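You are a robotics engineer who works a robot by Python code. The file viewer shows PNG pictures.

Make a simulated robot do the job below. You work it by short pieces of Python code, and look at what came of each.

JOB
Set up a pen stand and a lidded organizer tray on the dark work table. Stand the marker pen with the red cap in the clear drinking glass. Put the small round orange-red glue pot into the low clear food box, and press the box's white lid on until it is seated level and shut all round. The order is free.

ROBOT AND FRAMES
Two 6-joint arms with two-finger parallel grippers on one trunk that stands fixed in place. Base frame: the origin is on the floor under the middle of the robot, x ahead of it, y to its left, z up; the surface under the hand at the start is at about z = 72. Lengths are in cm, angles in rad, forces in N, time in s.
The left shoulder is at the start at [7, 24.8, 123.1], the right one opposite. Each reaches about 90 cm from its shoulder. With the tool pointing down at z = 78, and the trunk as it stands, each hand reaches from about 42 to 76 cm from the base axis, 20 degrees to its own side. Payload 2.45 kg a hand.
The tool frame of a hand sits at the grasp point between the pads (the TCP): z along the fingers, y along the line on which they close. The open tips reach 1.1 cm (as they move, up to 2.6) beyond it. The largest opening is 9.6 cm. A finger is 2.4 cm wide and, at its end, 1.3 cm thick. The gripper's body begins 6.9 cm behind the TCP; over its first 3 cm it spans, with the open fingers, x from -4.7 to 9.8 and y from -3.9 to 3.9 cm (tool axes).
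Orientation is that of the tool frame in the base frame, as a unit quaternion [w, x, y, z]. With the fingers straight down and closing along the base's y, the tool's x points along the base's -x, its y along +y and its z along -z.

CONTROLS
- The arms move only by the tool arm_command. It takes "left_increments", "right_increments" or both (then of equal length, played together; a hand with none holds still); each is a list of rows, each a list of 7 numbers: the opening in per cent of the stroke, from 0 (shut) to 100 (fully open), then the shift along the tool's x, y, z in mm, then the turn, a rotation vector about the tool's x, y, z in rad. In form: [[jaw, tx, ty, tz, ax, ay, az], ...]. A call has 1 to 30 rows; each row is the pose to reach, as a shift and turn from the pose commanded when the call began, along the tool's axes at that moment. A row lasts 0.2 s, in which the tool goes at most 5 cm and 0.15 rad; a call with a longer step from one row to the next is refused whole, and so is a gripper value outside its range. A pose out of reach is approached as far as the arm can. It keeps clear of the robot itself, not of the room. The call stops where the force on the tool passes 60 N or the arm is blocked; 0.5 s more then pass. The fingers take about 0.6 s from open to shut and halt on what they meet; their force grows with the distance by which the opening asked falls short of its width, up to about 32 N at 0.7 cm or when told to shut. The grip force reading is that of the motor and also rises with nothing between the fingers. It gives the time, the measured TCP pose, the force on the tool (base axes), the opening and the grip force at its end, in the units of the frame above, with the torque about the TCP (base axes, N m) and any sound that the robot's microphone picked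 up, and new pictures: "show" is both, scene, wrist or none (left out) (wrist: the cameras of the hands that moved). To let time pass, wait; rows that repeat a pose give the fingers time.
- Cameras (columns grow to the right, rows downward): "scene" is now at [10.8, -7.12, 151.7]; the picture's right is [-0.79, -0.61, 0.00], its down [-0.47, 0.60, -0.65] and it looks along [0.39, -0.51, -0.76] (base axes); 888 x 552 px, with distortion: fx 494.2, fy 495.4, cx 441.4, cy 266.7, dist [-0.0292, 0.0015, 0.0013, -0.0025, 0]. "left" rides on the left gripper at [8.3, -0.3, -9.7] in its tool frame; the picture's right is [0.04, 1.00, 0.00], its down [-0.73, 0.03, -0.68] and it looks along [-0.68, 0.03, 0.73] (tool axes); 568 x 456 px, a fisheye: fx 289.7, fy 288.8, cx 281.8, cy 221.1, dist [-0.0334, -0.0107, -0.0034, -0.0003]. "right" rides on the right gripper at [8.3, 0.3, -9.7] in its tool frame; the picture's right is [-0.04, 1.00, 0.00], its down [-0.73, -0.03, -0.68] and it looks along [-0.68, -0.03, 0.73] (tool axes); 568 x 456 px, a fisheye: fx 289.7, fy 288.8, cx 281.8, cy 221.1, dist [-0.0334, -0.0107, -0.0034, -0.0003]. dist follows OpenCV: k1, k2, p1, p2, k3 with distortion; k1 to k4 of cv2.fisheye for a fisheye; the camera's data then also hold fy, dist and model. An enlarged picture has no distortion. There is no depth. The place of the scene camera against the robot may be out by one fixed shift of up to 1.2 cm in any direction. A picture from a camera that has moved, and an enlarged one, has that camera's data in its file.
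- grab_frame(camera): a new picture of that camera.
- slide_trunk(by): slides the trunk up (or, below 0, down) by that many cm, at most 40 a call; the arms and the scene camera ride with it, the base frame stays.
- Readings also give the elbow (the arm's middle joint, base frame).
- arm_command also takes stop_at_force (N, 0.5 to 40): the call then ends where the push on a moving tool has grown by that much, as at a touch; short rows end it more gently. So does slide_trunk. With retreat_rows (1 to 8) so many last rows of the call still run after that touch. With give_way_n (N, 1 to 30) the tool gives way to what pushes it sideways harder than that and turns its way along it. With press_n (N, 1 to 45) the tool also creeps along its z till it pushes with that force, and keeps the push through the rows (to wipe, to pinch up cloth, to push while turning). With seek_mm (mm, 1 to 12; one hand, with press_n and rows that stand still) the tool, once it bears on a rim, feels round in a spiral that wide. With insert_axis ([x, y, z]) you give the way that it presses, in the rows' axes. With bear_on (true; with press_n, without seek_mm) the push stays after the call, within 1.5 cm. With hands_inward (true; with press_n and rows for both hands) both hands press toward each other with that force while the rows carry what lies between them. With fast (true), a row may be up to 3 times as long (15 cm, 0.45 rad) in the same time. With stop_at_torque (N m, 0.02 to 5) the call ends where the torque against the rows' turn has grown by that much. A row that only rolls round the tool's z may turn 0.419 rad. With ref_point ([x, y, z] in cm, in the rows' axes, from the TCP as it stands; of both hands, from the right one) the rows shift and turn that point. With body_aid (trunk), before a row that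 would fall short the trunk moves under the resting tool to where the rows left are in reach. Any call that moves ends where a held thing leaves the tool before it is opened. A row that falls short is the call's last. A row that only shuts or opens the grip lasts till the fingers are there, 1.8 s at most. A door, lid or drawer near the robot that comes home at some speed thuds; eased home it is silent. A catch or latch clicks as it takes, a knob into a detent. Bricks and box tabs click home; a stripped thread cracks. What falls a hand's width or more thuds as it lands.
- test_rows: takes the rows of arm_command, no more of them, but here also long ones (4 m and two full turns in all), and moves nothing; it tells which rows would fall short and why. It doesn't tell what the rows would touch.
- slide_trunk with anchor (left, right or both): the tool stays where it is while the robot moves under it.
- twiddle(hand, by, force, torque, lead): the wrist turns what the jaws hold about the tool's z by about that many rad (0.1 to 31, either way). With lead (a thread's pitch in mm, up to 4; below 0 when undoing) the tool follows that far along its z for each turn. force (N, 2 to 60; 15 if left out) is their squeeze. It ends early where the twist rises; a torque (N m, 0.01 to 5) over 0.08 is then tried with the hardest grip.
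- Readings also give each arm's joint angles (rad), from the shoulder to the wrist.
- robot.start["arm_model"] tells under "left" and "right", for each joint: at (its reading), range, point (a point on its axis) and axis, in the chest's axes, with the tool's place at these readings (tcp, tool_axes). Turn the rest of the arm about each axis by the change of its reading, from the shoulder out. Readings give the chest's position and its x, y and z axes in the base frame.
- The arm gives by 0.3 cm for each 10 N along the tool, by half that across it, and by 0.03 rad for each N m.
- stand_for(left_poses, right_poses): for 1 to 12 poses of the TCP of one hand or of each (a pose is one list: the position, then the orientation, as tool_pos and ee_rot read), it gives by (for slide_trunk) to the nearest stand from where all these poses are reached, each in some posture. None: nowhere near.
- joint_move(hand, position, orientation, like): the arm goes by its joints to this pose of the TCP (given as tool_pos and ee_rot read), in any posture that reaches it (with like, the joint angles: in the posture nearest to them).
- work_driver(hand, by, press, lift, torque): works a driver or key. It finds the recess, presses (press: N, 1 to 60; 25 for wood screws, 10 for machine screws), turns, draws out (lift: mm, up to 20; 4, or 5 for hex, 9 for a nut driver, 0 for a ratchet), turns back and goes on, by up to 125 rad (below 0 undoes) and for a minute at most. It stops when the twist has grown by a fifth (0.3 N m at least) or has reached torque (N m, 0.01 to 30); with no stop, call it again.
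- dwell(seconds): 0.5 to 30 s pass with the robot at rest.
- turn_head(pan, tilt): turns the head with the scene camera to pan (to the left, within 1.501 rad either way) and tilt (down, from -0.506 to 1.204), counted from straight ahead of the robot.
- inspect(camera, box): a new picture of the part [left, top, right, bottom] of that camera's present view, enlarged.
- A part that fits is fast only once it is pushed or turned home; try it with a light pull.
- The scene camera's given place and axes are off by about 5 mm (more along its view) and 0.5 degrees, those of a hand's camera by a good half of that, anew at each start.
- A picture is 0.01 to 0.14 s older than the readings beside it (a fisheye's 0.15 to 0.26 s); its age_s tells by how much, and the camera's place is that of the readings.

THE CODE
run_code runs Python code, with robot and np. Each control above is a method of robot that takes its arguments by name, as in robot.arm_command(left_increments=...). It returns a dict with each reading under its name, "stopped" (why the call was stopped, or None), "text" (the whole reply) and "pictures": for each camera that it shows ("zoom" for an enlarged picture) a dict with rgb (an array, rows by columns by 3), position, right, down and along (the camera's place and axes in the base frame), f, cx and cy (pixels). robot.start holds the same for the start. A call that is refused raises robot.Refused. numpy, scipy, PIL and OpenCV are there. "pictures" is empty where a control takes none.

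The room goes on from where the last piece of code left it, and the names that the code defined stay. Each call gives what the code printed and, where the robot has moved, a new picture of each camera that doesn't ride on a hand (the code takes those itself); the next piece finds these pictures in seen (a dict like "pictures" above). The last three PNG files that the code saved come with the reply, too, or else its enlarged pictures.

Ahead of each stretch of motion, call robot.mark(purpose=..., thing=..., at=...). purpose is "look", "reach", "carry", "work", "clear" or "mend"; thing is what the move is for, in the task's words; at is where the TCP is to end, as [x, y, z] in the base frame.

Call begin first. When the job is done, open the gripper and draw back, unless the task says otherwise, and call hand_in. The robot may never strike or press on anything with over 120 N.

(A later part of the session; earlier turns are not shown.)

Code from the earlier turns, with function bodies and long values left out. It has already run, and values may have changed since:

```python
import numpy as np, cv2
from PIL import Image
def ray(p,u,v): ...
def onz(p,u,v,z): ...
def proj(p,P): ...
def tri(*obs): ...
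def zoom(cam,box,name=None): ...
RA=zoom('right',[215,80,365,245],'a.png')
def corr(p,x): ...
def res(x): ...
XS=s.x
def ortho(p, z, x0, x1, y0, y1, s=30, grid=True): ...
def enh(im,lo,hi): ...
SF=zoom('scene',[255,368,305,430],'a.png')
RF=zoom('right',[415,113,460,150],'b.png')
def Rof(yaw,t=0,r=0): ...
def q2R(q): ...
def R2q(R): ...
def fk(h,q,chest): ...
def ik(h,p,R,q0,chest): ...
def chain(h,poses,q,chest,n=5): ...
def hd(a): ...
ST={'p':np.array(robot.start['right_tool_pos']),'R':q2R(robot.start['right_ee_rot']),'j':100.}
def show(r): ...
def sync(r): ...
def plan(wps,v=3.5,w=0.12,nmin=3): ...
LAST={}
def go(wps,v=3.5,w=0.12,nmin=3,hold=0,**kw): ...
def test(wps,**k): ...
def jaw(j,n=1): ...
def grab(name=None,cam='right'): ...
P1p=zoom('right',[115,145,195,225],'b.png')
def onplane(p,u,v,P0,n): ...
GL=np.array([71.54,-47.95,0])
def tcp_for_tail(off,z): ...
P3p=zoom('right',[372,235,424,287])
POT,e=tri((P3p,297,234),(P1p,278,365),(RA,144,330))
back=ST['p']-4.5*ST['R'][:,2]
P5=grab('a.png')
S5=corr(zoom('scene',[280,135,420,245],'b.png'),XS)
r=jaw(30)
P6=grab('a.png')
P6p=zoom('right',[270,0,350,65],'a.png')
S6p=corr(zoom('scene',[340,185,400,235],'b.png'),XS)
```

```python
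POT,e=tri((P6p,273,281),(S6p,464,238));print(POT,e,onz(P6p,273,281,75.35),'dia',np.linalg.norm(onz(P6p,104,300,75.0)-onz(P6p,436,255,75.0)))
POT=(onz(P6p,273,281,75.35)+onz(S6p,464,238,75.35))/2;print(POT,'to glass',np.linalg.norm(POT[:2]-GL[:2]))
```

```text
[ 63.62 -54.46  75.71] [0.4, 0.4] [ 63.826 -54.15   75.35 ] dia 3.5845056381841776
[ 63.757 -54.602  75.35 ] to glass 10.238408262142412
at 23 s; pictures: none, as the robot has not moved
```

```python
P7=grab('a.png');print(P7['position'],P6['position'],P6p['position'])
print({k:v for k,v in P6p.items() if k!='rgb'})
print(onz(P7,311,28,75.35))
S7p=corr(zoom('scene',[340,185,400,235],'b.png'),XS);print({k:v for k,v in S7p.items() if k!='rgb'})
print(onz(S7p,464,238,75.35))
print('glass',onz(P7,137,110,79.66))
P7p=zoom('right',[250,0,370,120],'c.png');print({k:v for k,v in P7p.items() if k!='rgb'})
```

```text
[ 65.85 -54.36  93.72] [ 65.85 -54.36  93.72] [ 65.85 -54.36  93.72]
{'position': array([ 65.85, -54.36,  93.72]), 'right': array([-0.923, -0.384,  0.001]), 'down': array([-0.282,  0.681,  0.676]), 'along': array([-0.26 ,  0.623, -0.737]), 'f': 1334.7, 'cx': 107.1, 'cy': 1380.2, 'age_s': 0.205}
[ 63.8   -54.053  75.35 ]
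{'position': array([ 11.538,  -8.241, 138.827]), 'right': array([-0.79 , -0.613,  0.01 ]), 'down': array([-0.471,  0.597, -0.649]), 'along': array([ 0.393, -0.518, -0.76 ]), 'f': 5424.1, 'cx': 1227.6, 'cy': 896.3, 'age_s': 0.043}
[ 63.687 -55.053  75.35 ]
glass [ 71.417 -47.088  79.66 ]
{'position': array([ 65.85, -54.36,  93.72]), 'right': array([-0.923, -0.384,  0.001]), 'down': array([-0.282,  0.681,  0.676]), 'along': array([-0.26 ,  0.623, -0.737]), 'f': 822.8, 'cx': 170.2, 'cy': 870.7, 'age_s': 0.205}
at 23 s; pictures: a.png, b.png, c.png
```

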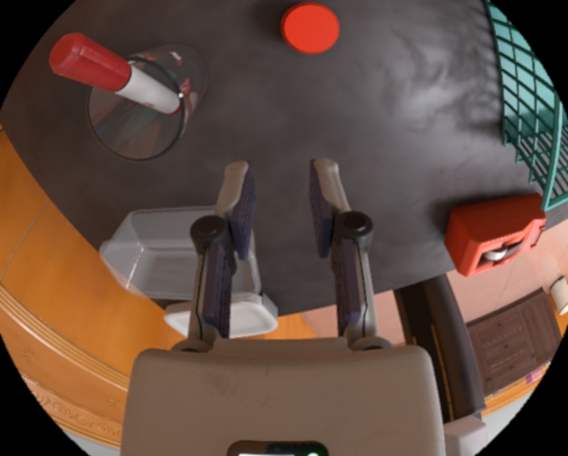

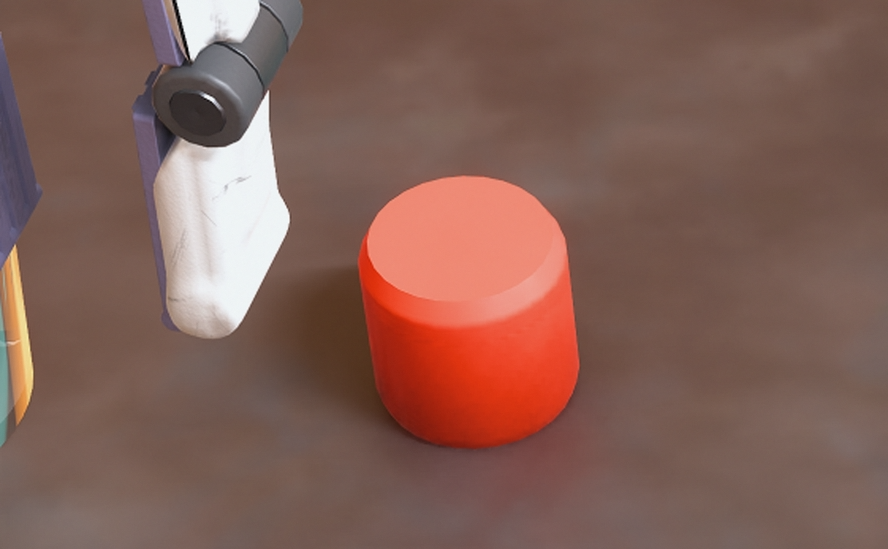

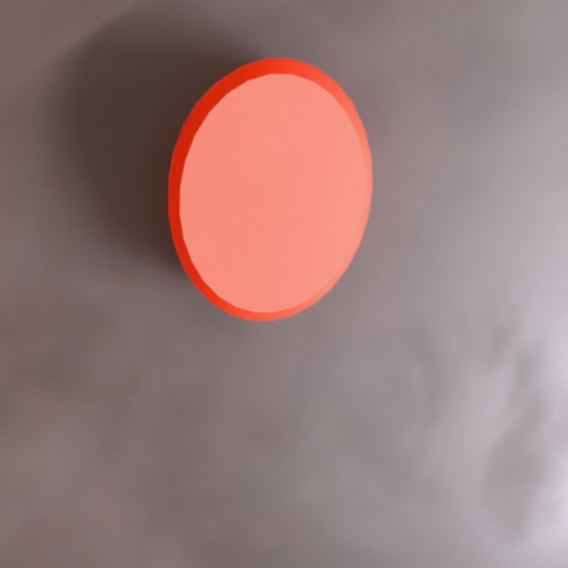

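```python
POT=np.array([63.8,-55.0,75.35])
robot.mark(purpose='mend',thing='orange-red glue pot',at=[63.8,-55.0,74.7])
go([([63.7,-54.3,81.5],Rof(113),58),([63.8,-55.05,78],Rof(113),58),([63.8,-55.1,74.7],Rof(113),58)],v=3)
r=jaw(0)
P8=grab('a.png')
S8=corr(zoom('scene',[320,165,420,240],'b.png'),XS)
```

```text
{'stopped': None, 'time': 25.1, 'right_tool_pos': [63.96, -55.32, 74.6], 'right_ee_rot': [0.001, 0.834, -0.551, 0.001], 'right_force': [0.7, -0.8, -0.5], 'right_wrist_torque': [0.03, -0.01, 0.01], 'right_finger_gap': 5.57, 'right_grasp_force': 0.1, 'right_joint angles': [1.702, 0.511, 0.0, 0.778, -0.082, -0.904, -2.429], 'chest position': [0.48, -0.15, 111.08]}
["right joints allow a turn about the tool's z of: [5.411, -0.524]"]
rows 7 pos err [ 0.16 -0.22 -0.1 ] rot err [-0.003 -0.001  0.002]
{'stopped': None, 'time': 26.2, 'right_tool_pos': [63.98, -55.31, 74.6], 'right_ee_rot': [0.001, 0.834, -0.552, -0.003], 'right_force': [-1.6, -0.1, 2.2], 'right_wrist_torque': [0.0, 0.06, 0.02], 'right_finger_gap': 3.59, 'right_grasp_force': 31.7, 'right_joint angles': [1.695, 0.51, 0.0, 0.764, -0.075, -0.916, -2.435], 'chest position': [0.46, -0.15, 111.08]}
["right joints allow a turn about the tool's z of: [5.411, -0.524]"]
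at 26 s; pictures: scene, a.png, b.png
```

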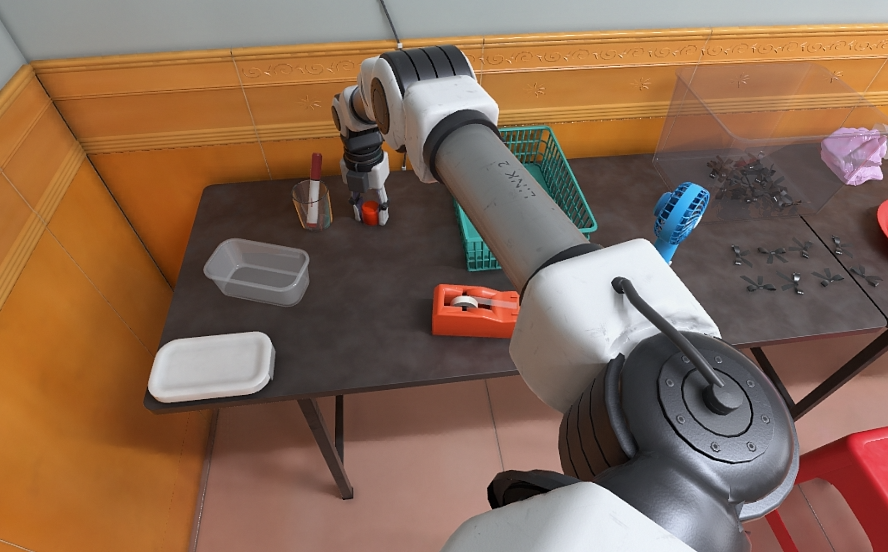

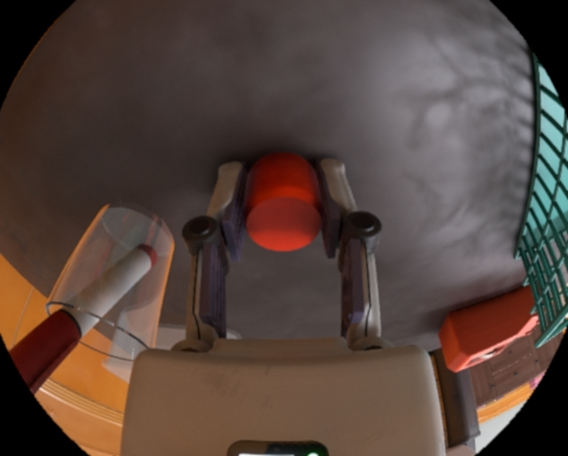

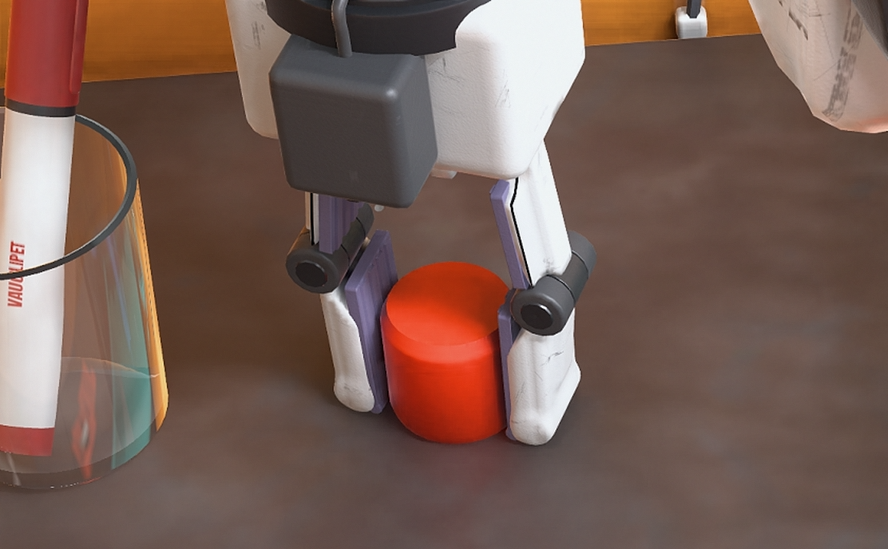

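```python
robot.mark(purpose='carry',thing='orange-red glue pot',at=[67.2,-31.9,74.9])
go([([63.2,-54.3,80],Rof(113),0),([62.6,-46,82.5],Rof(114),0),([67.2,-31.9,82.3],Rof(115),0)],v=2.6)
P9=grab('a.png')
S9=corr(zoom('scene',[190,200,330,315],'b.png'),XS)
```

```text
{'stopped': None, 'time': 29.5, 'right_tool_pos': [67.34, -31.87, 82.09], 'right_ee_rot': [0.001, 0.844, -0.537, -0.001], 'right_force': [0.2, 0.6, -0.4], 'right_wrist_torque': [0.01, 0.01, 0.04], 'right_finger_gap': 3.59, 'right_grasp_force': 31.9, 'right_joint angles': [1.967, 0.134, 0.0, 1.168, -0.073, -0.794, -2.08], 'chest position': [0.48, -0.03, 110.99]}
["right joints allow a turn about the tool's z of: [5.061, -0.873]"]
rows 14 pos err [ 0.14  0.03 -0.21] rot err [-0.001  0.003  0.001]
at 30 s; pictures: scene, a.png, b.png
```

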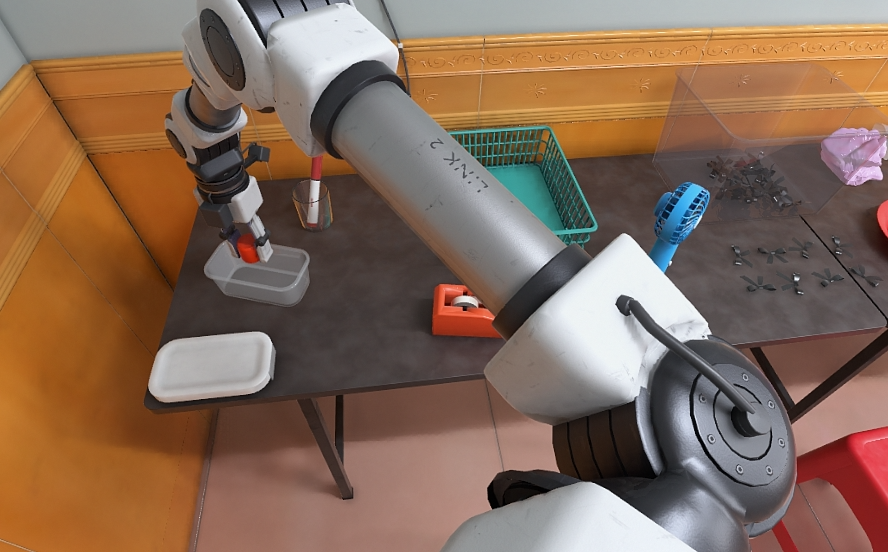

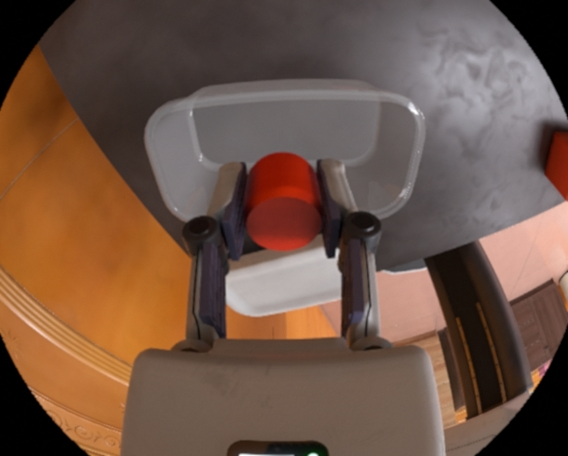

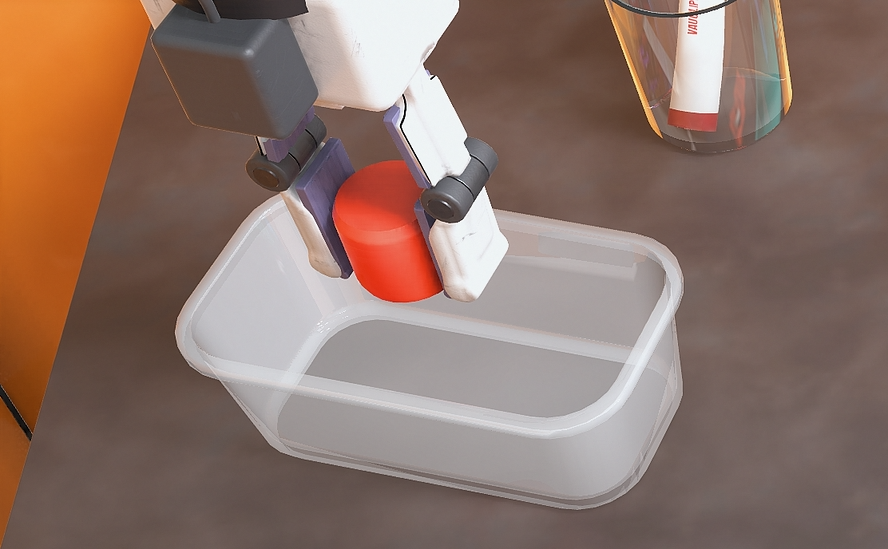

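```python
P9l=zoom('right',[215,230,345,325],'c.png');P9b=zoom('right',[135,65,435,235])
go([([67.2,-31.9,76.2],Rof(115),0)],v=2.5)
go([([67.2,-31.9,74.6],Rof(115),0)],v=0.4,stop_at_force=2.5)
P10=grab('a.png')
S10=corr(zoom('scene',[190,200,330,315],'b.png'),XS)
```

```text
{'stopped': None, 'time': 31.0, 'right_tool_pos': [67.31, -31.96, 76.23], 'right_ee_rot': [0.001, 0.844, -0.537, -0.001], 'right_force': [-0.2, 0.3, -0.8], 'right_wrist_torque': [-0.01, -0.01, 0.01], 'right_finger_gap': 3.59, 'right_grasp_force': 31.4, 'right_joint angles': [1.843, 0.131, 0.0, 1.103, -0.052, -0.735, -2.094], 'chest position': [0.49, -0.02, 110.99]}
["right joints allow a turn about the tool's z of: [5.061, -0.873]"]
rows 5 pos err [ 0.11 -0.06  0.03] rot err [-0.001  0.003  0.001]
{'stopped': "stopped in row 7 (right hand): the force on the tool changed by as much as was asked; the commanded pose now lies on the row's line, as far along as the tool got", 'time': 32.8, 'right_tool_pos': [67.3, -32.05, 75.04], 'right_ee_rot': [0.001, 0.844, -0.537, -0.001], 'right_force': [1.0, 0.7, 0.7], 'right_wrist_torque': [-0.02, 0.03, -0.05], 'right_finger_gap': 3.59, 'right_grasp_force': 31.7, 'right_joint angles': [1.815, 0.131, 0.0, 1.082, -0.047, -0.728, -2.098], 'chest position': [0.48, -0.01, 110.99]}
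["right joints allow a turn about the tool's z of: [5.061, -0.873]", "stopped in row 7 (right hand): the force on the tool changed by as much as was asked; the commanded pose now lies on the row's line, as far along as the tool got"]
at 33 s; pictures: scene, c.png, a.png, b.png
```

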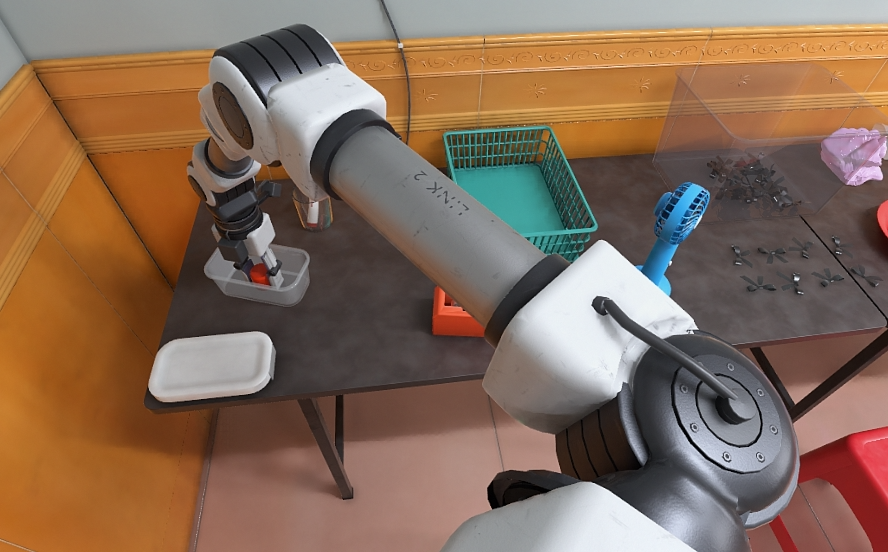

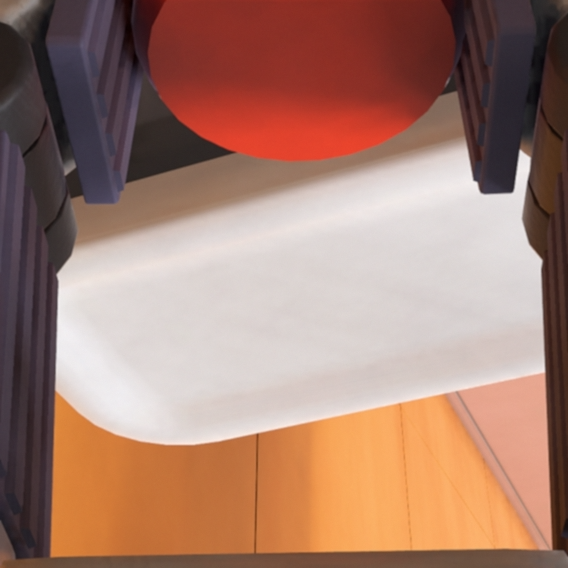

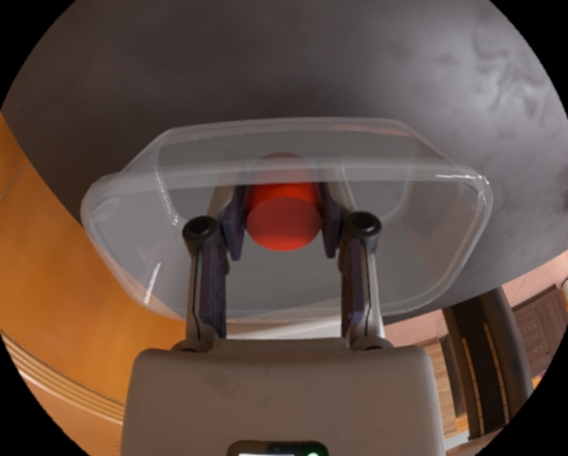

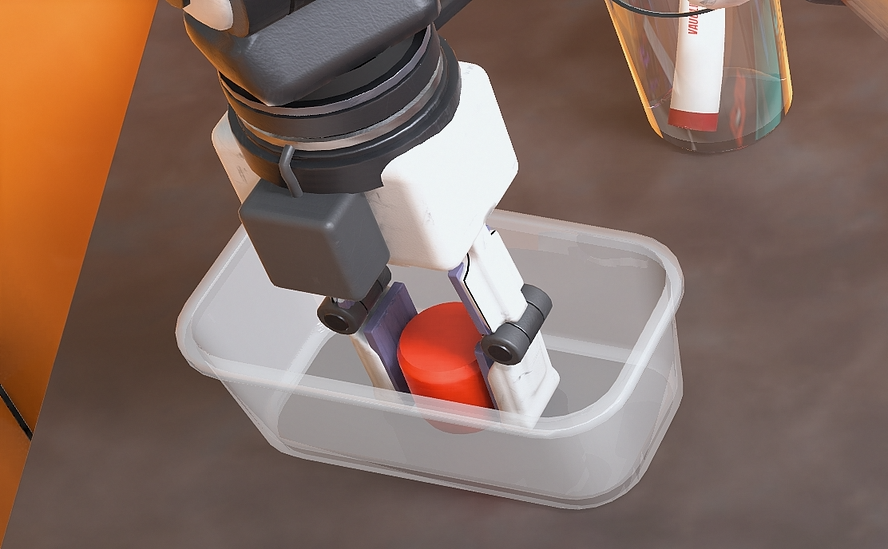

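```python
robot.mark(purpose='clear',thing='orange-red glue pot',at=[67.2,-31.9,81])
r=robot.arm_command(right_increments=[[55,0,0,0,0,0,0]]);ST['j']=55;show(r)
FL=np.array([53.84,-22.5,0]);a=hd(45)
robot.mark(purpose='reach',thing="box's white lid",at=(FL-1.0*a+[0,0,74.4]).tolist())
go([([67.2,-31.9,80.5],Rof(114),58),([62,-28.5,83],Rof(88),62),(FL-2.0*a+[0,0,78.5],Rof(45),66)],hold=1)
P11=grab('a.png')
P11z=zoom('right',[170,110,400,290],'b.png')
S11=corr(zoom('scene',[140,290,320,410],'c.png'),XS)
```

```text
{'stopped': None, 'time': 33.4, 'right_tool_pos': [67.26, -32.07, 75.02], 'right_ee_rot': [0.001, 0.844, -0.537, -0.002], 'right_force': [-0.1, 0.2, 1.0], 'right_wrist_torque': [0.01, 0.0, 0.0], 'right_finger_gap': 5.22, 'right_grasp_force': 0.1, 'right_joint angles': [1.815, 0.131, 0.0, 1.082, -0.047, -0.728, -2.098], 'chest position': [0.49, -0.02, 110.99]}
["right joints allow a turn about the tool's z of: [5.061, -0.873]"]
{'stopped': None, 'time': 37.6, 'right_tool_pos': [52.56, -23.83, 78.51], 'right_ee_rot': [0.001, -0.38, 0.925, -0.001], 'right_force': [-0.3, -0.3, -0.8], 'right_wrist_torque': [-0.01, 0.01, 0.03], 'right_finger_gap': 6.14, 'right_grasp_force': 0.1, 'right_joint angles': [2.126, -0.033, 0.0, 1.847, 0.061, -0.276, -0.812], 'chest position': [0.44, 0.02, 110.99]}
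["right joints allow a turn about the tool's z of: [3.84, -2.094]"]
rows 16 pos err [0.13 0.08 0.01] rot err [-0.001 -0.003 -0.006]
at 38 s; pictures: scene, a.png, b.png, c.png
```

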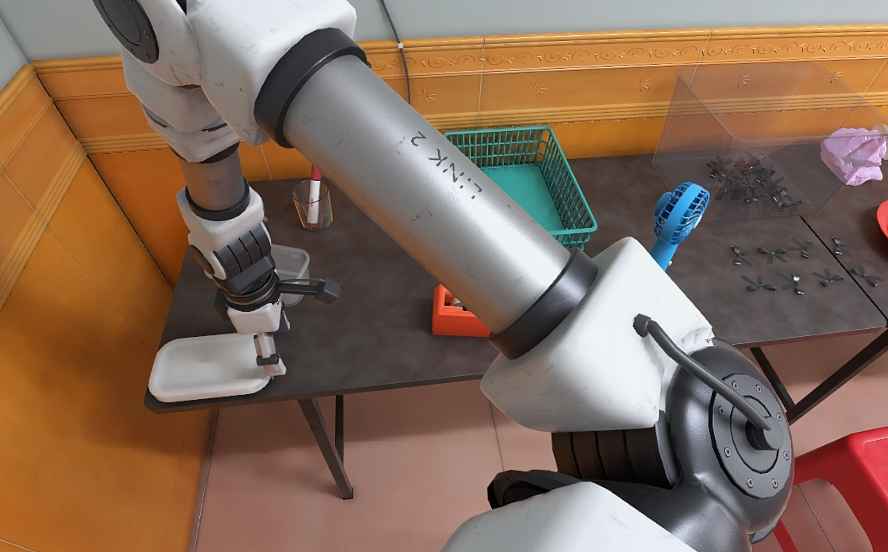

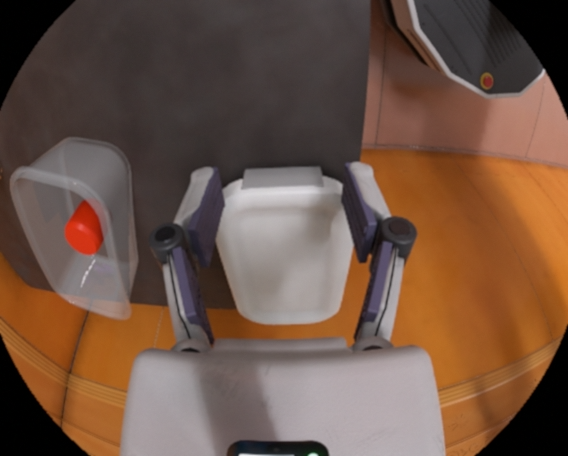

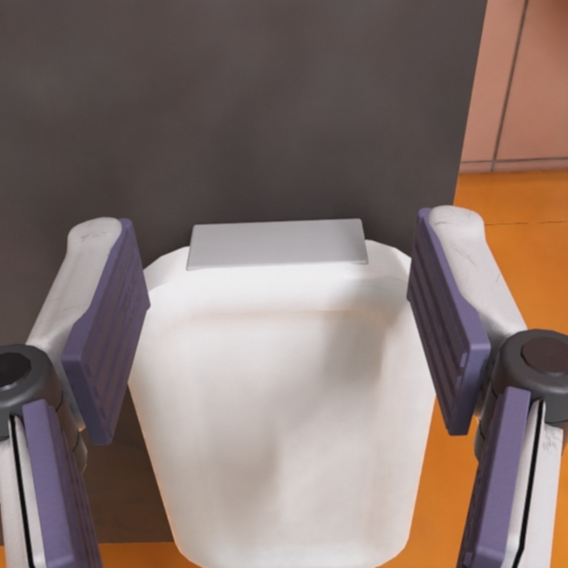

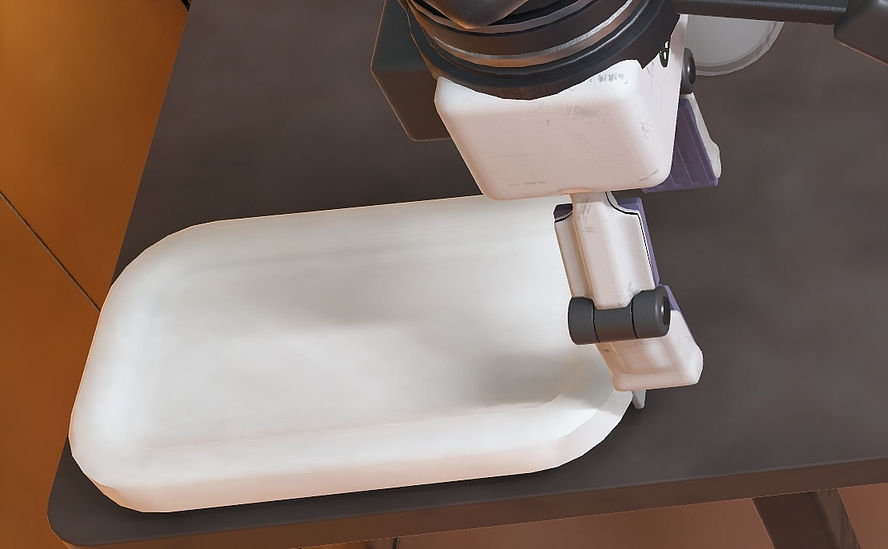

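```python
Pa=zoom('right',[215,150,275,210]);Pb=zoom('right',[295,150,355,210])
Image.fromarray(np.hstack([Pa['rgb'],Pb['rgb']])).save('a.png')
Image.fromarray(np.hstack([enh(Pa['rgb'],170,255),enh(Pb['rgb'],170,255)])).save('b.png')
P11b=zoom('right',[5,130,145,325]);P11l=zoom('right',[205,160,365,330])
L1=grab(cam='left');uv=proj(L1,[[53.8,-22.5,74]])[0];print(uv)
L1z=zoom('left',[max(0,int(uv[0]-30)),int(uv[1]-35),int(uv[0]+30),int(uv[1]+35)],'c.png')
b=hd(135)
def ab(P): P=np.array(P)-FL; return np.array([P@a,P@b,P[2]]).round(2)
print(ab(onz(P11z,194,224,72.03)),ab(onz(P11z,360,218,72.03)))
print([ab(tri((P11z,*u1),(RF,*u2),(corr(SF,XS),*u3))[0]) for u1,u2,u3 in (((194,224),(90,335),(554,176)),((360,218),(305,171),(536,411)),((187,269),(133,373),(527,125)),((367,262),(354,209),(510,362)))])
```

```text
[ 16.07  170.771]
[ 0.04 -2.53 72.03] [ 0.06  2.36 72.03]
[array([ 0.05, -2.51, 71.96]), array([ 0.03,  2.39, 71.97]), array([ 0.04, -2.46, 74.17]), array([ 0.04,  2.38, 74.13])]
at 38 s; pictures: a.png, b.png, c.png
```

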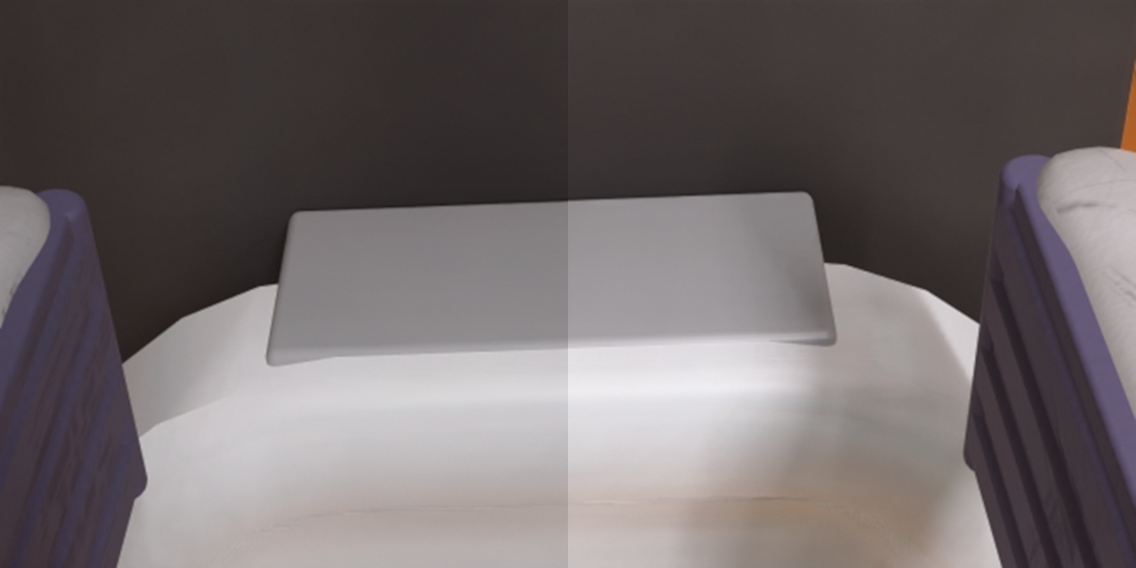

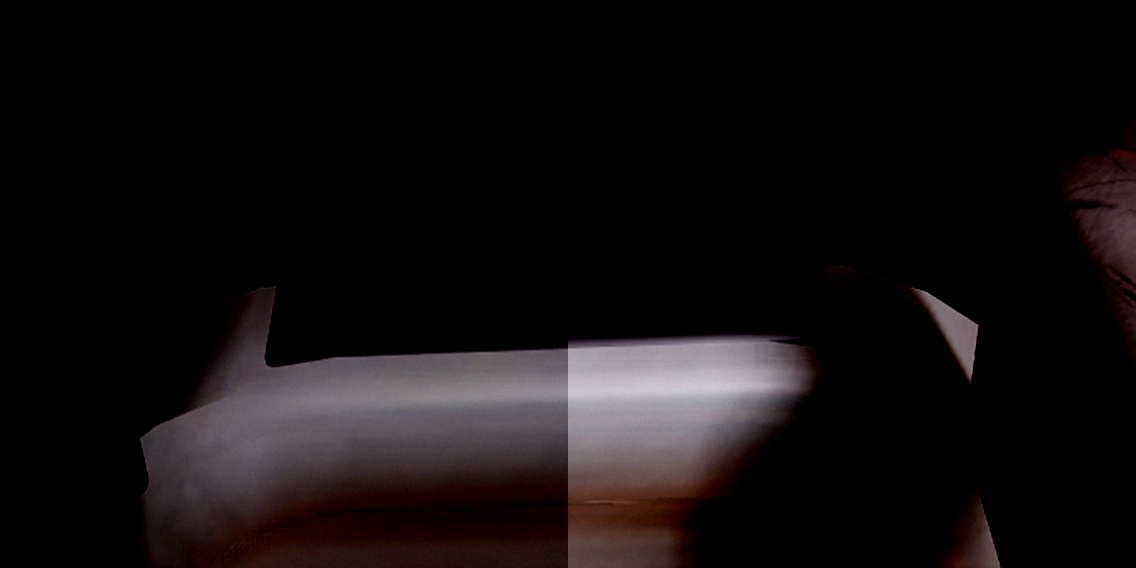

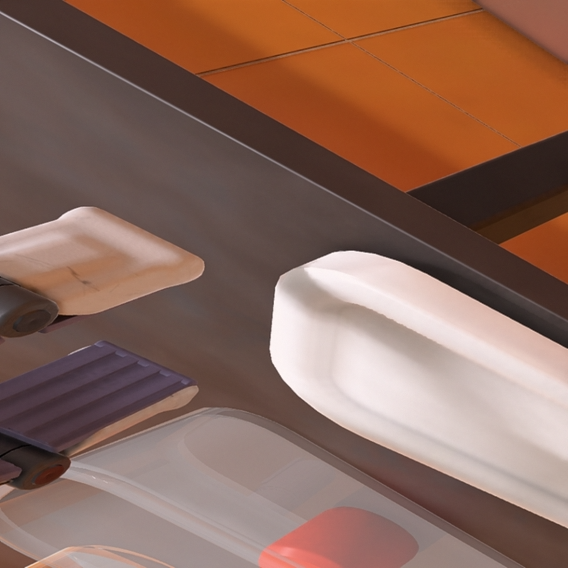

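```python
SFc=corr(SF,XS)
for o in ([(Pb,277,265),(SFc,519,400)],[(Pb,358,291),(SFc,501,440)],[(Pb,358,291),(SFc,481,470)],[(Pb,277,265),(S11,632,400)],[(Pb,358,291),(S11,620,422)]):
    X,e=tri(*o);print(ab(X),e)
for z in (72.7,72.8,72.9,73.0):
    print(z,[ab(onz(Pb,*uv,z)) for uv in((256,263),(277,265),(358,291))],[ab(onz(Pa,*uv,z)) for uv in((276,285),(258,287),(183,317))])
    print('   ',[ab(onz(S11,*uv,z)) for uv in((632,400),(620,422),(603,441),(576,459),(545,470),(165,512))])
Image.fromarray(np.hstack([ortho(P11l,74.4,48,73,-26,-3,30),ortho(P11,77.6,54,79,-42,-19,30)])).save('a.png')
Image.fromarray(SF['rgb'][320:540,360:580]).resize((880,880),Image.BICUBIC).save('b.png')
r=LAST['r'];Rt=q2R(r['right_ee_rot']);pt=np.array(r['right_tool_pos'])
for p,uv,s in((Pb,(397,458),1),(Pa,(146,486),-1),(Pb,(437,165),1),(Pa,(82,200),-1)):
    print('pad',Rt.T@(onplane(p,*uv,pt+s*3.1*Rt[:,1]+0.09*Rt[:,1],Rt[:,1])-pt))
```

```text
[ 0.13  2.6  73.03] [0.06, 0.06]
[ 0.42  3.32 72.99] [0.08, 0.08]
[ 0.97  3.49 72.18] [0.09, 0.09]
[ 0.12  2.6  73.04] [0.05, 0.05]
[ 0.44  3.31 72.99] [0.06, 0.06]
72.7 [array([ 0.38,  2.45, 72.7 ]), array([ 0.41,  2.63, 72.7 ]), array([ 0.71,  3.35, 72.7 ])] [array([ 0.38, -2.66, 72.7 ]), array([ 0.4 , -2.82, 72.7 ]), array([ 0.68, -3.52, 72.7 ])]
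    [array([ 0.17,  2.44, 72.7 ]), array([ 0.48,  3.19, 72.7 ]), array([ 0.95,  3.8 , 72.7 ]), array([ 1.73,  4.33, 72.7 ]), array([ 2.65,  4.6 , 72.7 ]), array([14.19,  4.63, 72.7 ])]
72.8 [array([ 0.31,  2.43, 72.8 ]), array([ 0.34,  2.61, 72.8 ]), array([ 0.64,  3.33, 72.8 ])] [array([ 0.32, -2.64, 72.8 ]), array([ 0.33, -2.8 , 72.8 ]), array([ 0.61, -3.5 , 72.8 ])]
    [array([ 0.14,  2.5 , 72.8 ]), array([ 0.45,  3.25, 72.8 ]), array([ 0.91,  3.86, 72.8 ]), array([ 1.7 ,  4.39, 72.8 ]), array([ 2.62,  4.66, 72.8 ]), array([14.14,  4.69, 72.8 ])]
72.9 [array([ 0.24,  2.42, 72.9 ]), array([ 0.27,  2.6 , 72.9 ]), array([ 0.57,  3.31, 72.9 ])] [array([ 0.25, -2.62, 72.9 ]), array([ 0.26, -2.78, 72.9 ]), array([ 0.54, -3.47, 72.9 ])]
    [array([ 0.11,  2.55, 72.9 ]), array([ 0.42,  3.3 , 72.9 ]), array([ 0.88,  3.91, 72.9 ]), array([ 1.66,  4.44, 72.9 ]), array([ 2.59,  4.71, 72.9 ]), array([14.09,  4.74, 72.9 ])]
73.0 [array([ 0.18,  2.4 , 73.  ]), array([ 0.2 ,  2.58, 73.  ]), array([ 0.5 ,  3.29, 73.  ])] [array([ 0.18, -2.6 , 73.  ]), array([ 0.19, -2.76, 73.  ]), array([ 0.47, -3.45, 73.  ])]
    [array([ 0.08,  2.61, 73.  ]), array([ 0.38,  3.36, 73.  ]), array([ 0.85,  3.97, 73.  ]), array([ 1.63,  4.5 , 73.  ]), array([ 2.55,  4.76, 73.  ]), array([14.04,  4.79, 73.  ])]
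pad [-1.825  3.19   2.643]
pad [-1.284 -3.01   1.971]
pad [0.684 3.19  2.597]
pad [ 1.05  -3.01   1.987]
at 38 s; pictures: a.png, b.png
```

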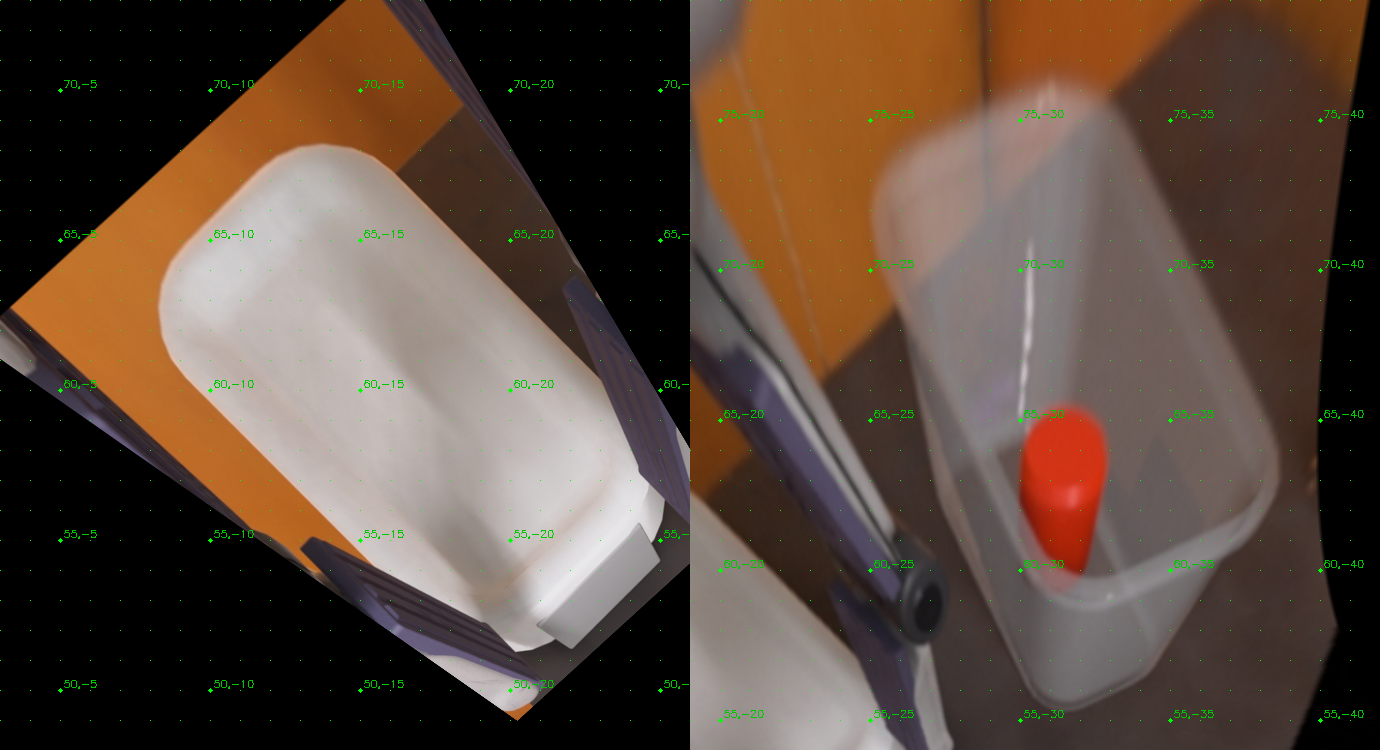

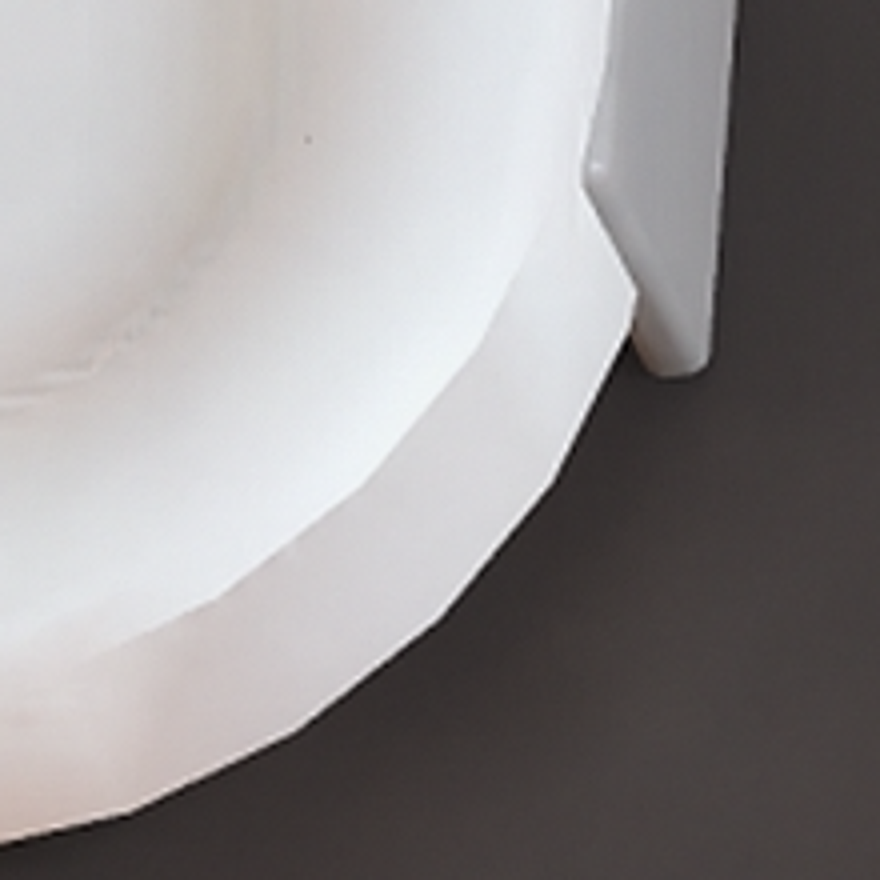

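```python
def AB(x,y,z): return FL+x*a+y*b+np.array([0,0,z])
robot.mark(purpose='reach',thing="box's white lid",at=AB(1.3,-0.09,73.7).tolist())
go([(AB(-0.6,-0.09,75.2),Rof(45.2),100),(AB(0.55,-0.09,73.7),Rof(45.2),100)],v=1.6,hold=1)
print(ab(LAST['r']['right_tool_pos']))
P12=grab('a.png')
Pa=zoom('right',[150,170,250,280]);Pb=zoom('right',[320,165,420,275])
Image.fromarray(np.hstack([Pa['rgb'],Pb['rgb']])).save('b.png')
S12=corr(zoom('scene',[190,310,320,410],'c.png'),XS)
```

```text
{'stopped': None, 'time': 39.0, 'right_tool_pos': [54.42, -22.24, 73.72], 'right_ee_rot': [0.002, -0.383, 0.924, 0.001], 'right_force': [0.9, -0.5, -0.5], 'right_wrist_torque': [-0.03, 0.03, 0.01], 'right_finger_gap': 9.58, 'right_grasp_force': 0.2, 'right_joint angles': [1.993, -0.072, 0.0, 1.716, 0.12, -0.272, -0.838], 'chest position': [0.37, 0.07, 111.04]}
["right joints allow a turn about the tool's z of: [3.84, -2.094]"]
rows 7 pos err [ 0.13 -0.07  0.02] rot err [ 0.003 -0.003 -0.003]
[ 0.59 -0.23 73.72]
at 39 s; pictures: scene, a.png, b.png, c.png
```

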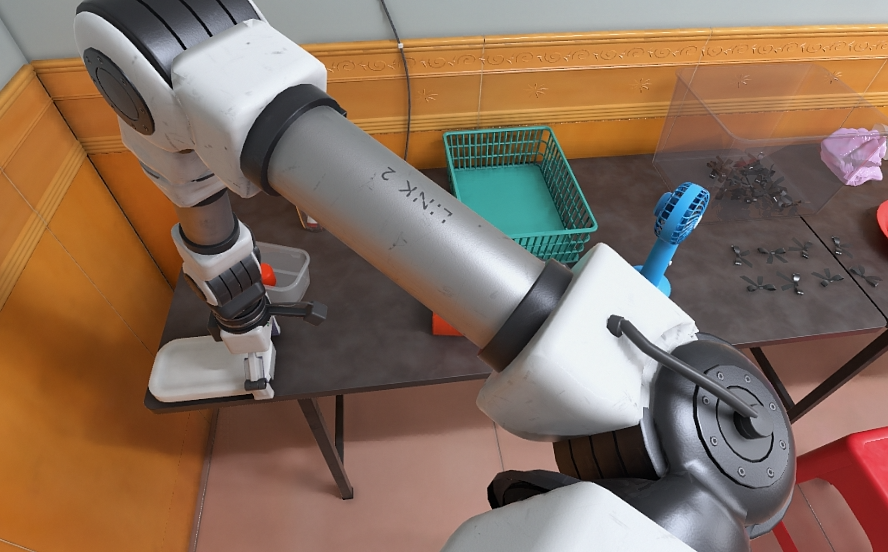

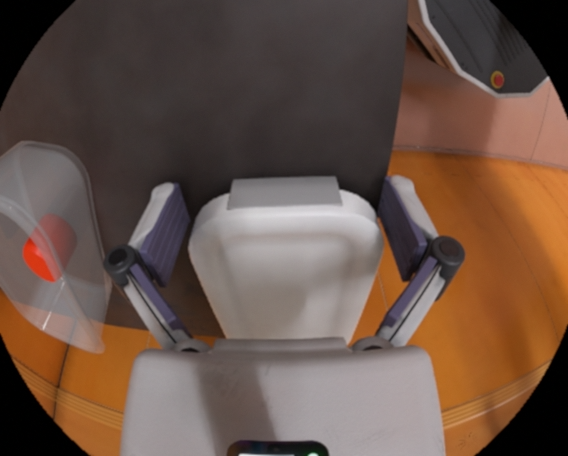

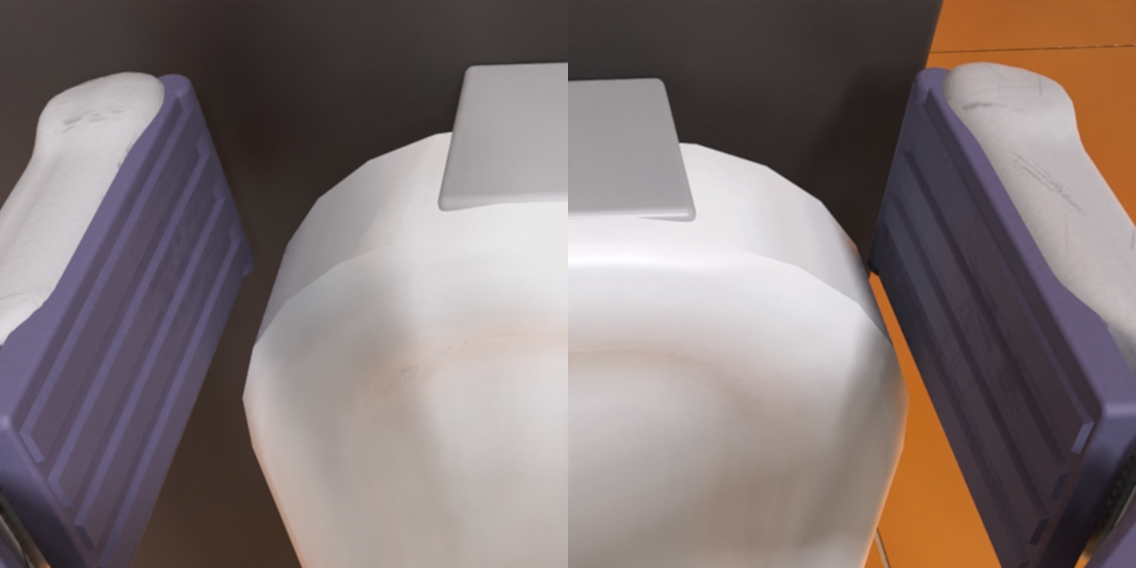

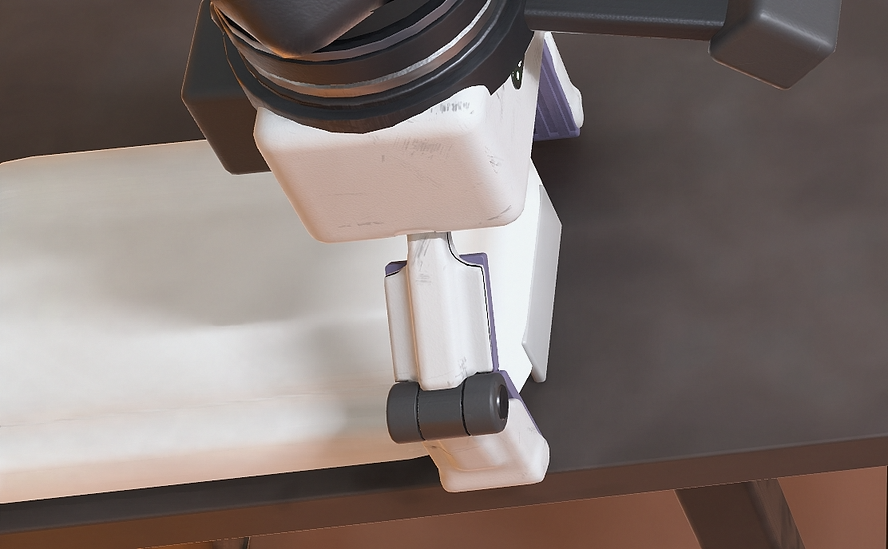

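```python
r=LAST['r'];Rt=q2R(r['right_ee_rot']);pt=np.array(r['right_tool_pos'])
def T(P): return (Rt.T@(P-pt)).round(2)
print('flap',T(onz(Pa,468,66,72.03)),T(onz(Pb,95,79,72.03)),ab(onz(Pa,468,66,72.03)),ab(onz(Pb,95,79,72.03)))
for z in(74.2,74.3,74.4):
    print(z,[T(onz(Pa,*uv,z)) for uv in((287,301),(250,347),(243,398),(252,443),(302,567))],[T(onz(Pb,*uv,z)) for uv in((288,303),(326,353),(340,400),(335,440),(297,567))])
print('bot',[T(onz(Pa,*uv,73)) for uv in((437,134),(369,161),(317,199),(287,244))],[T(onz(Pb,*uv,73)) for uv in((128,144),(199,166),(256,203),(290,246))])
print('pad tips',T(onplane(Pa,254,268,pt+1.1*Rt[:,2],Rt[:,2])),T(onplane(Pb,301,266,pt+1.1*Rt[:,2],Rt[:,2])),T(onplane(Pa,190,80,pt+1.1*Rt[:,2],Rt[:,2])),T(onplane(Pb,349,75,pt+1.1*Rt[:,2],Rt[:,2])))
```

```text
flap [ 0.5  -2.19  1.69] [0.49 2.69 1.69] [ 0.1  -2.42 72.03] [ 0.11  2.46 72.03]
74.2 [array([-0.62, -3.81, -0.48]), array([-1.23, -4.32, -0.48]), array([-1.97, -4.59, -0.47]), array([-2.67, -4.69, -0.47]), array([-4.92, -4.7 , -0.46])] [array([-0.62,  4.29, -0.48]), array([-1.31,  4.78, -0.47]), array([-2.  ,  5.06, -0.47]), array([-2.61,  5.14, -0.47]), array([-4.84,  5.18, -0.46])]
74.3 [array([-0.52, -3.76, -0.58]), array([-1.13, -4.27, -0.58]), array([-1.86, -4.54, -0.57]), array([-2.55, -4.63, -0.57]), array([-4.78, -4.64, -0.56])] [array([-0.53,  4.24, -0.58]), array([-1.21,  4.73, -0.57]), array([-1.88,  5.01, -0.57]), array([-2.49,  5.09, -0.57]), array([-4.69,  5.13, -0.56])]
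74.4 [array([-0.43, -3.72, -0.68]), array([-1.02, -4.22, -0.68]), array([-1.75, -4.48, -0.67]), array([-2.44, -4.58, -0.67]), array([-4.63, -4.59, -0.66])] [array([-0.43,  4.2 , -0.68]), array([-1.1 ,  4.68, -0.67]), array([-1.77,  4.96, -0.67]), array([-2.38,  5.04, -0.67]), array([-4.55,  5.07, -0.66])]
bot [array([ 0.39, -2.38,  0.72]), array([ 0.09, -3.1 ,  0.72]), array([-0.37, -3.72,  0.72]), array([-0.96, -4.16,  0.72])] [array([0.39, 2.88, 0.72]), array([0.1 , 3.59, 0.72]), array([-0.39,  4.22,  0.72]), array([-0.97,  4.66,  0.73])]
pad tips [-1.62 -4.77  1.1 ] [-1.59  4.99  1.1 ] [ 0.84 -4.74  1.1 ] [0.84 4.97 1.1 ]
at 39 s; pictures: none, as the robot has not moved
```

```python
go([(AB(1.6,0.05,73.7),Rof(45.2),100)],v=0.5)
print(ab(LAST['r']['right_tool_pos']))
r=jaw(92,2)
P13=grab('a.png')
Pa=zoom('right',[150,160,250,270]);Pb=zoom('right',[320,155,420,265])
Image.fromarray(np.hstack([Pa['rgb'],Pb['rgb']])).save('b.png')
S13=corr(zoom('scene',[140,290,320,410],'c.png'),XS)
```

```text
{'stopped': None, 'time': 40.2, 'right_tool_pos': [54.92, -21.24, 73.7], 'right_ee_rot': [0.003, -0.383, 0.924, 0.001], 'right_force': [-0.1, -0.2, 0.6], 'right_wrist_torque': [-0.01, -0.01, 0.03], 'right_finger_gap': 9.58, 'right_grasp_force': 0.0, 'right_joint angles': [1.99, -0.094, 0.0, 1.695, 0.147, -0.288, -0.84], 'chest position': [0.36, 0.07, 111.04]}
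["right joints allow a turn about the tool's z of: [3.84, -2.094]"]
rows 5 pos err [-0.02  0.09  0.  ] rot err [ 0.004 -0.005 -0.003]
[ 1.65  0.13 73.7 ]
{'stopped': None, 'time': 40.9, 'right_tool_pos': [54.96, -21.22, 73.66], 'right_ee_rot': [0.002, -0.383, 0.924, 0.001], 'right_force': [-0.4, 0.6, 0.4], 'right_wrist_torque': [-0.04, 0.0, -0.03], 'right_finger_gap': 8.81, 'right_grasp_force': 0.0, 'right_joint angles': [1.988, -0.094, 0.0, 1.691, 0.145, -0.291, -0.838], 'chest position': [0.36, 0.07, 111.04]}
["right joints allow a turn about the tool's z of: [3.84, -2.094]"]
at 41 s; pictures: scene, a.png, b.png, c.png
```

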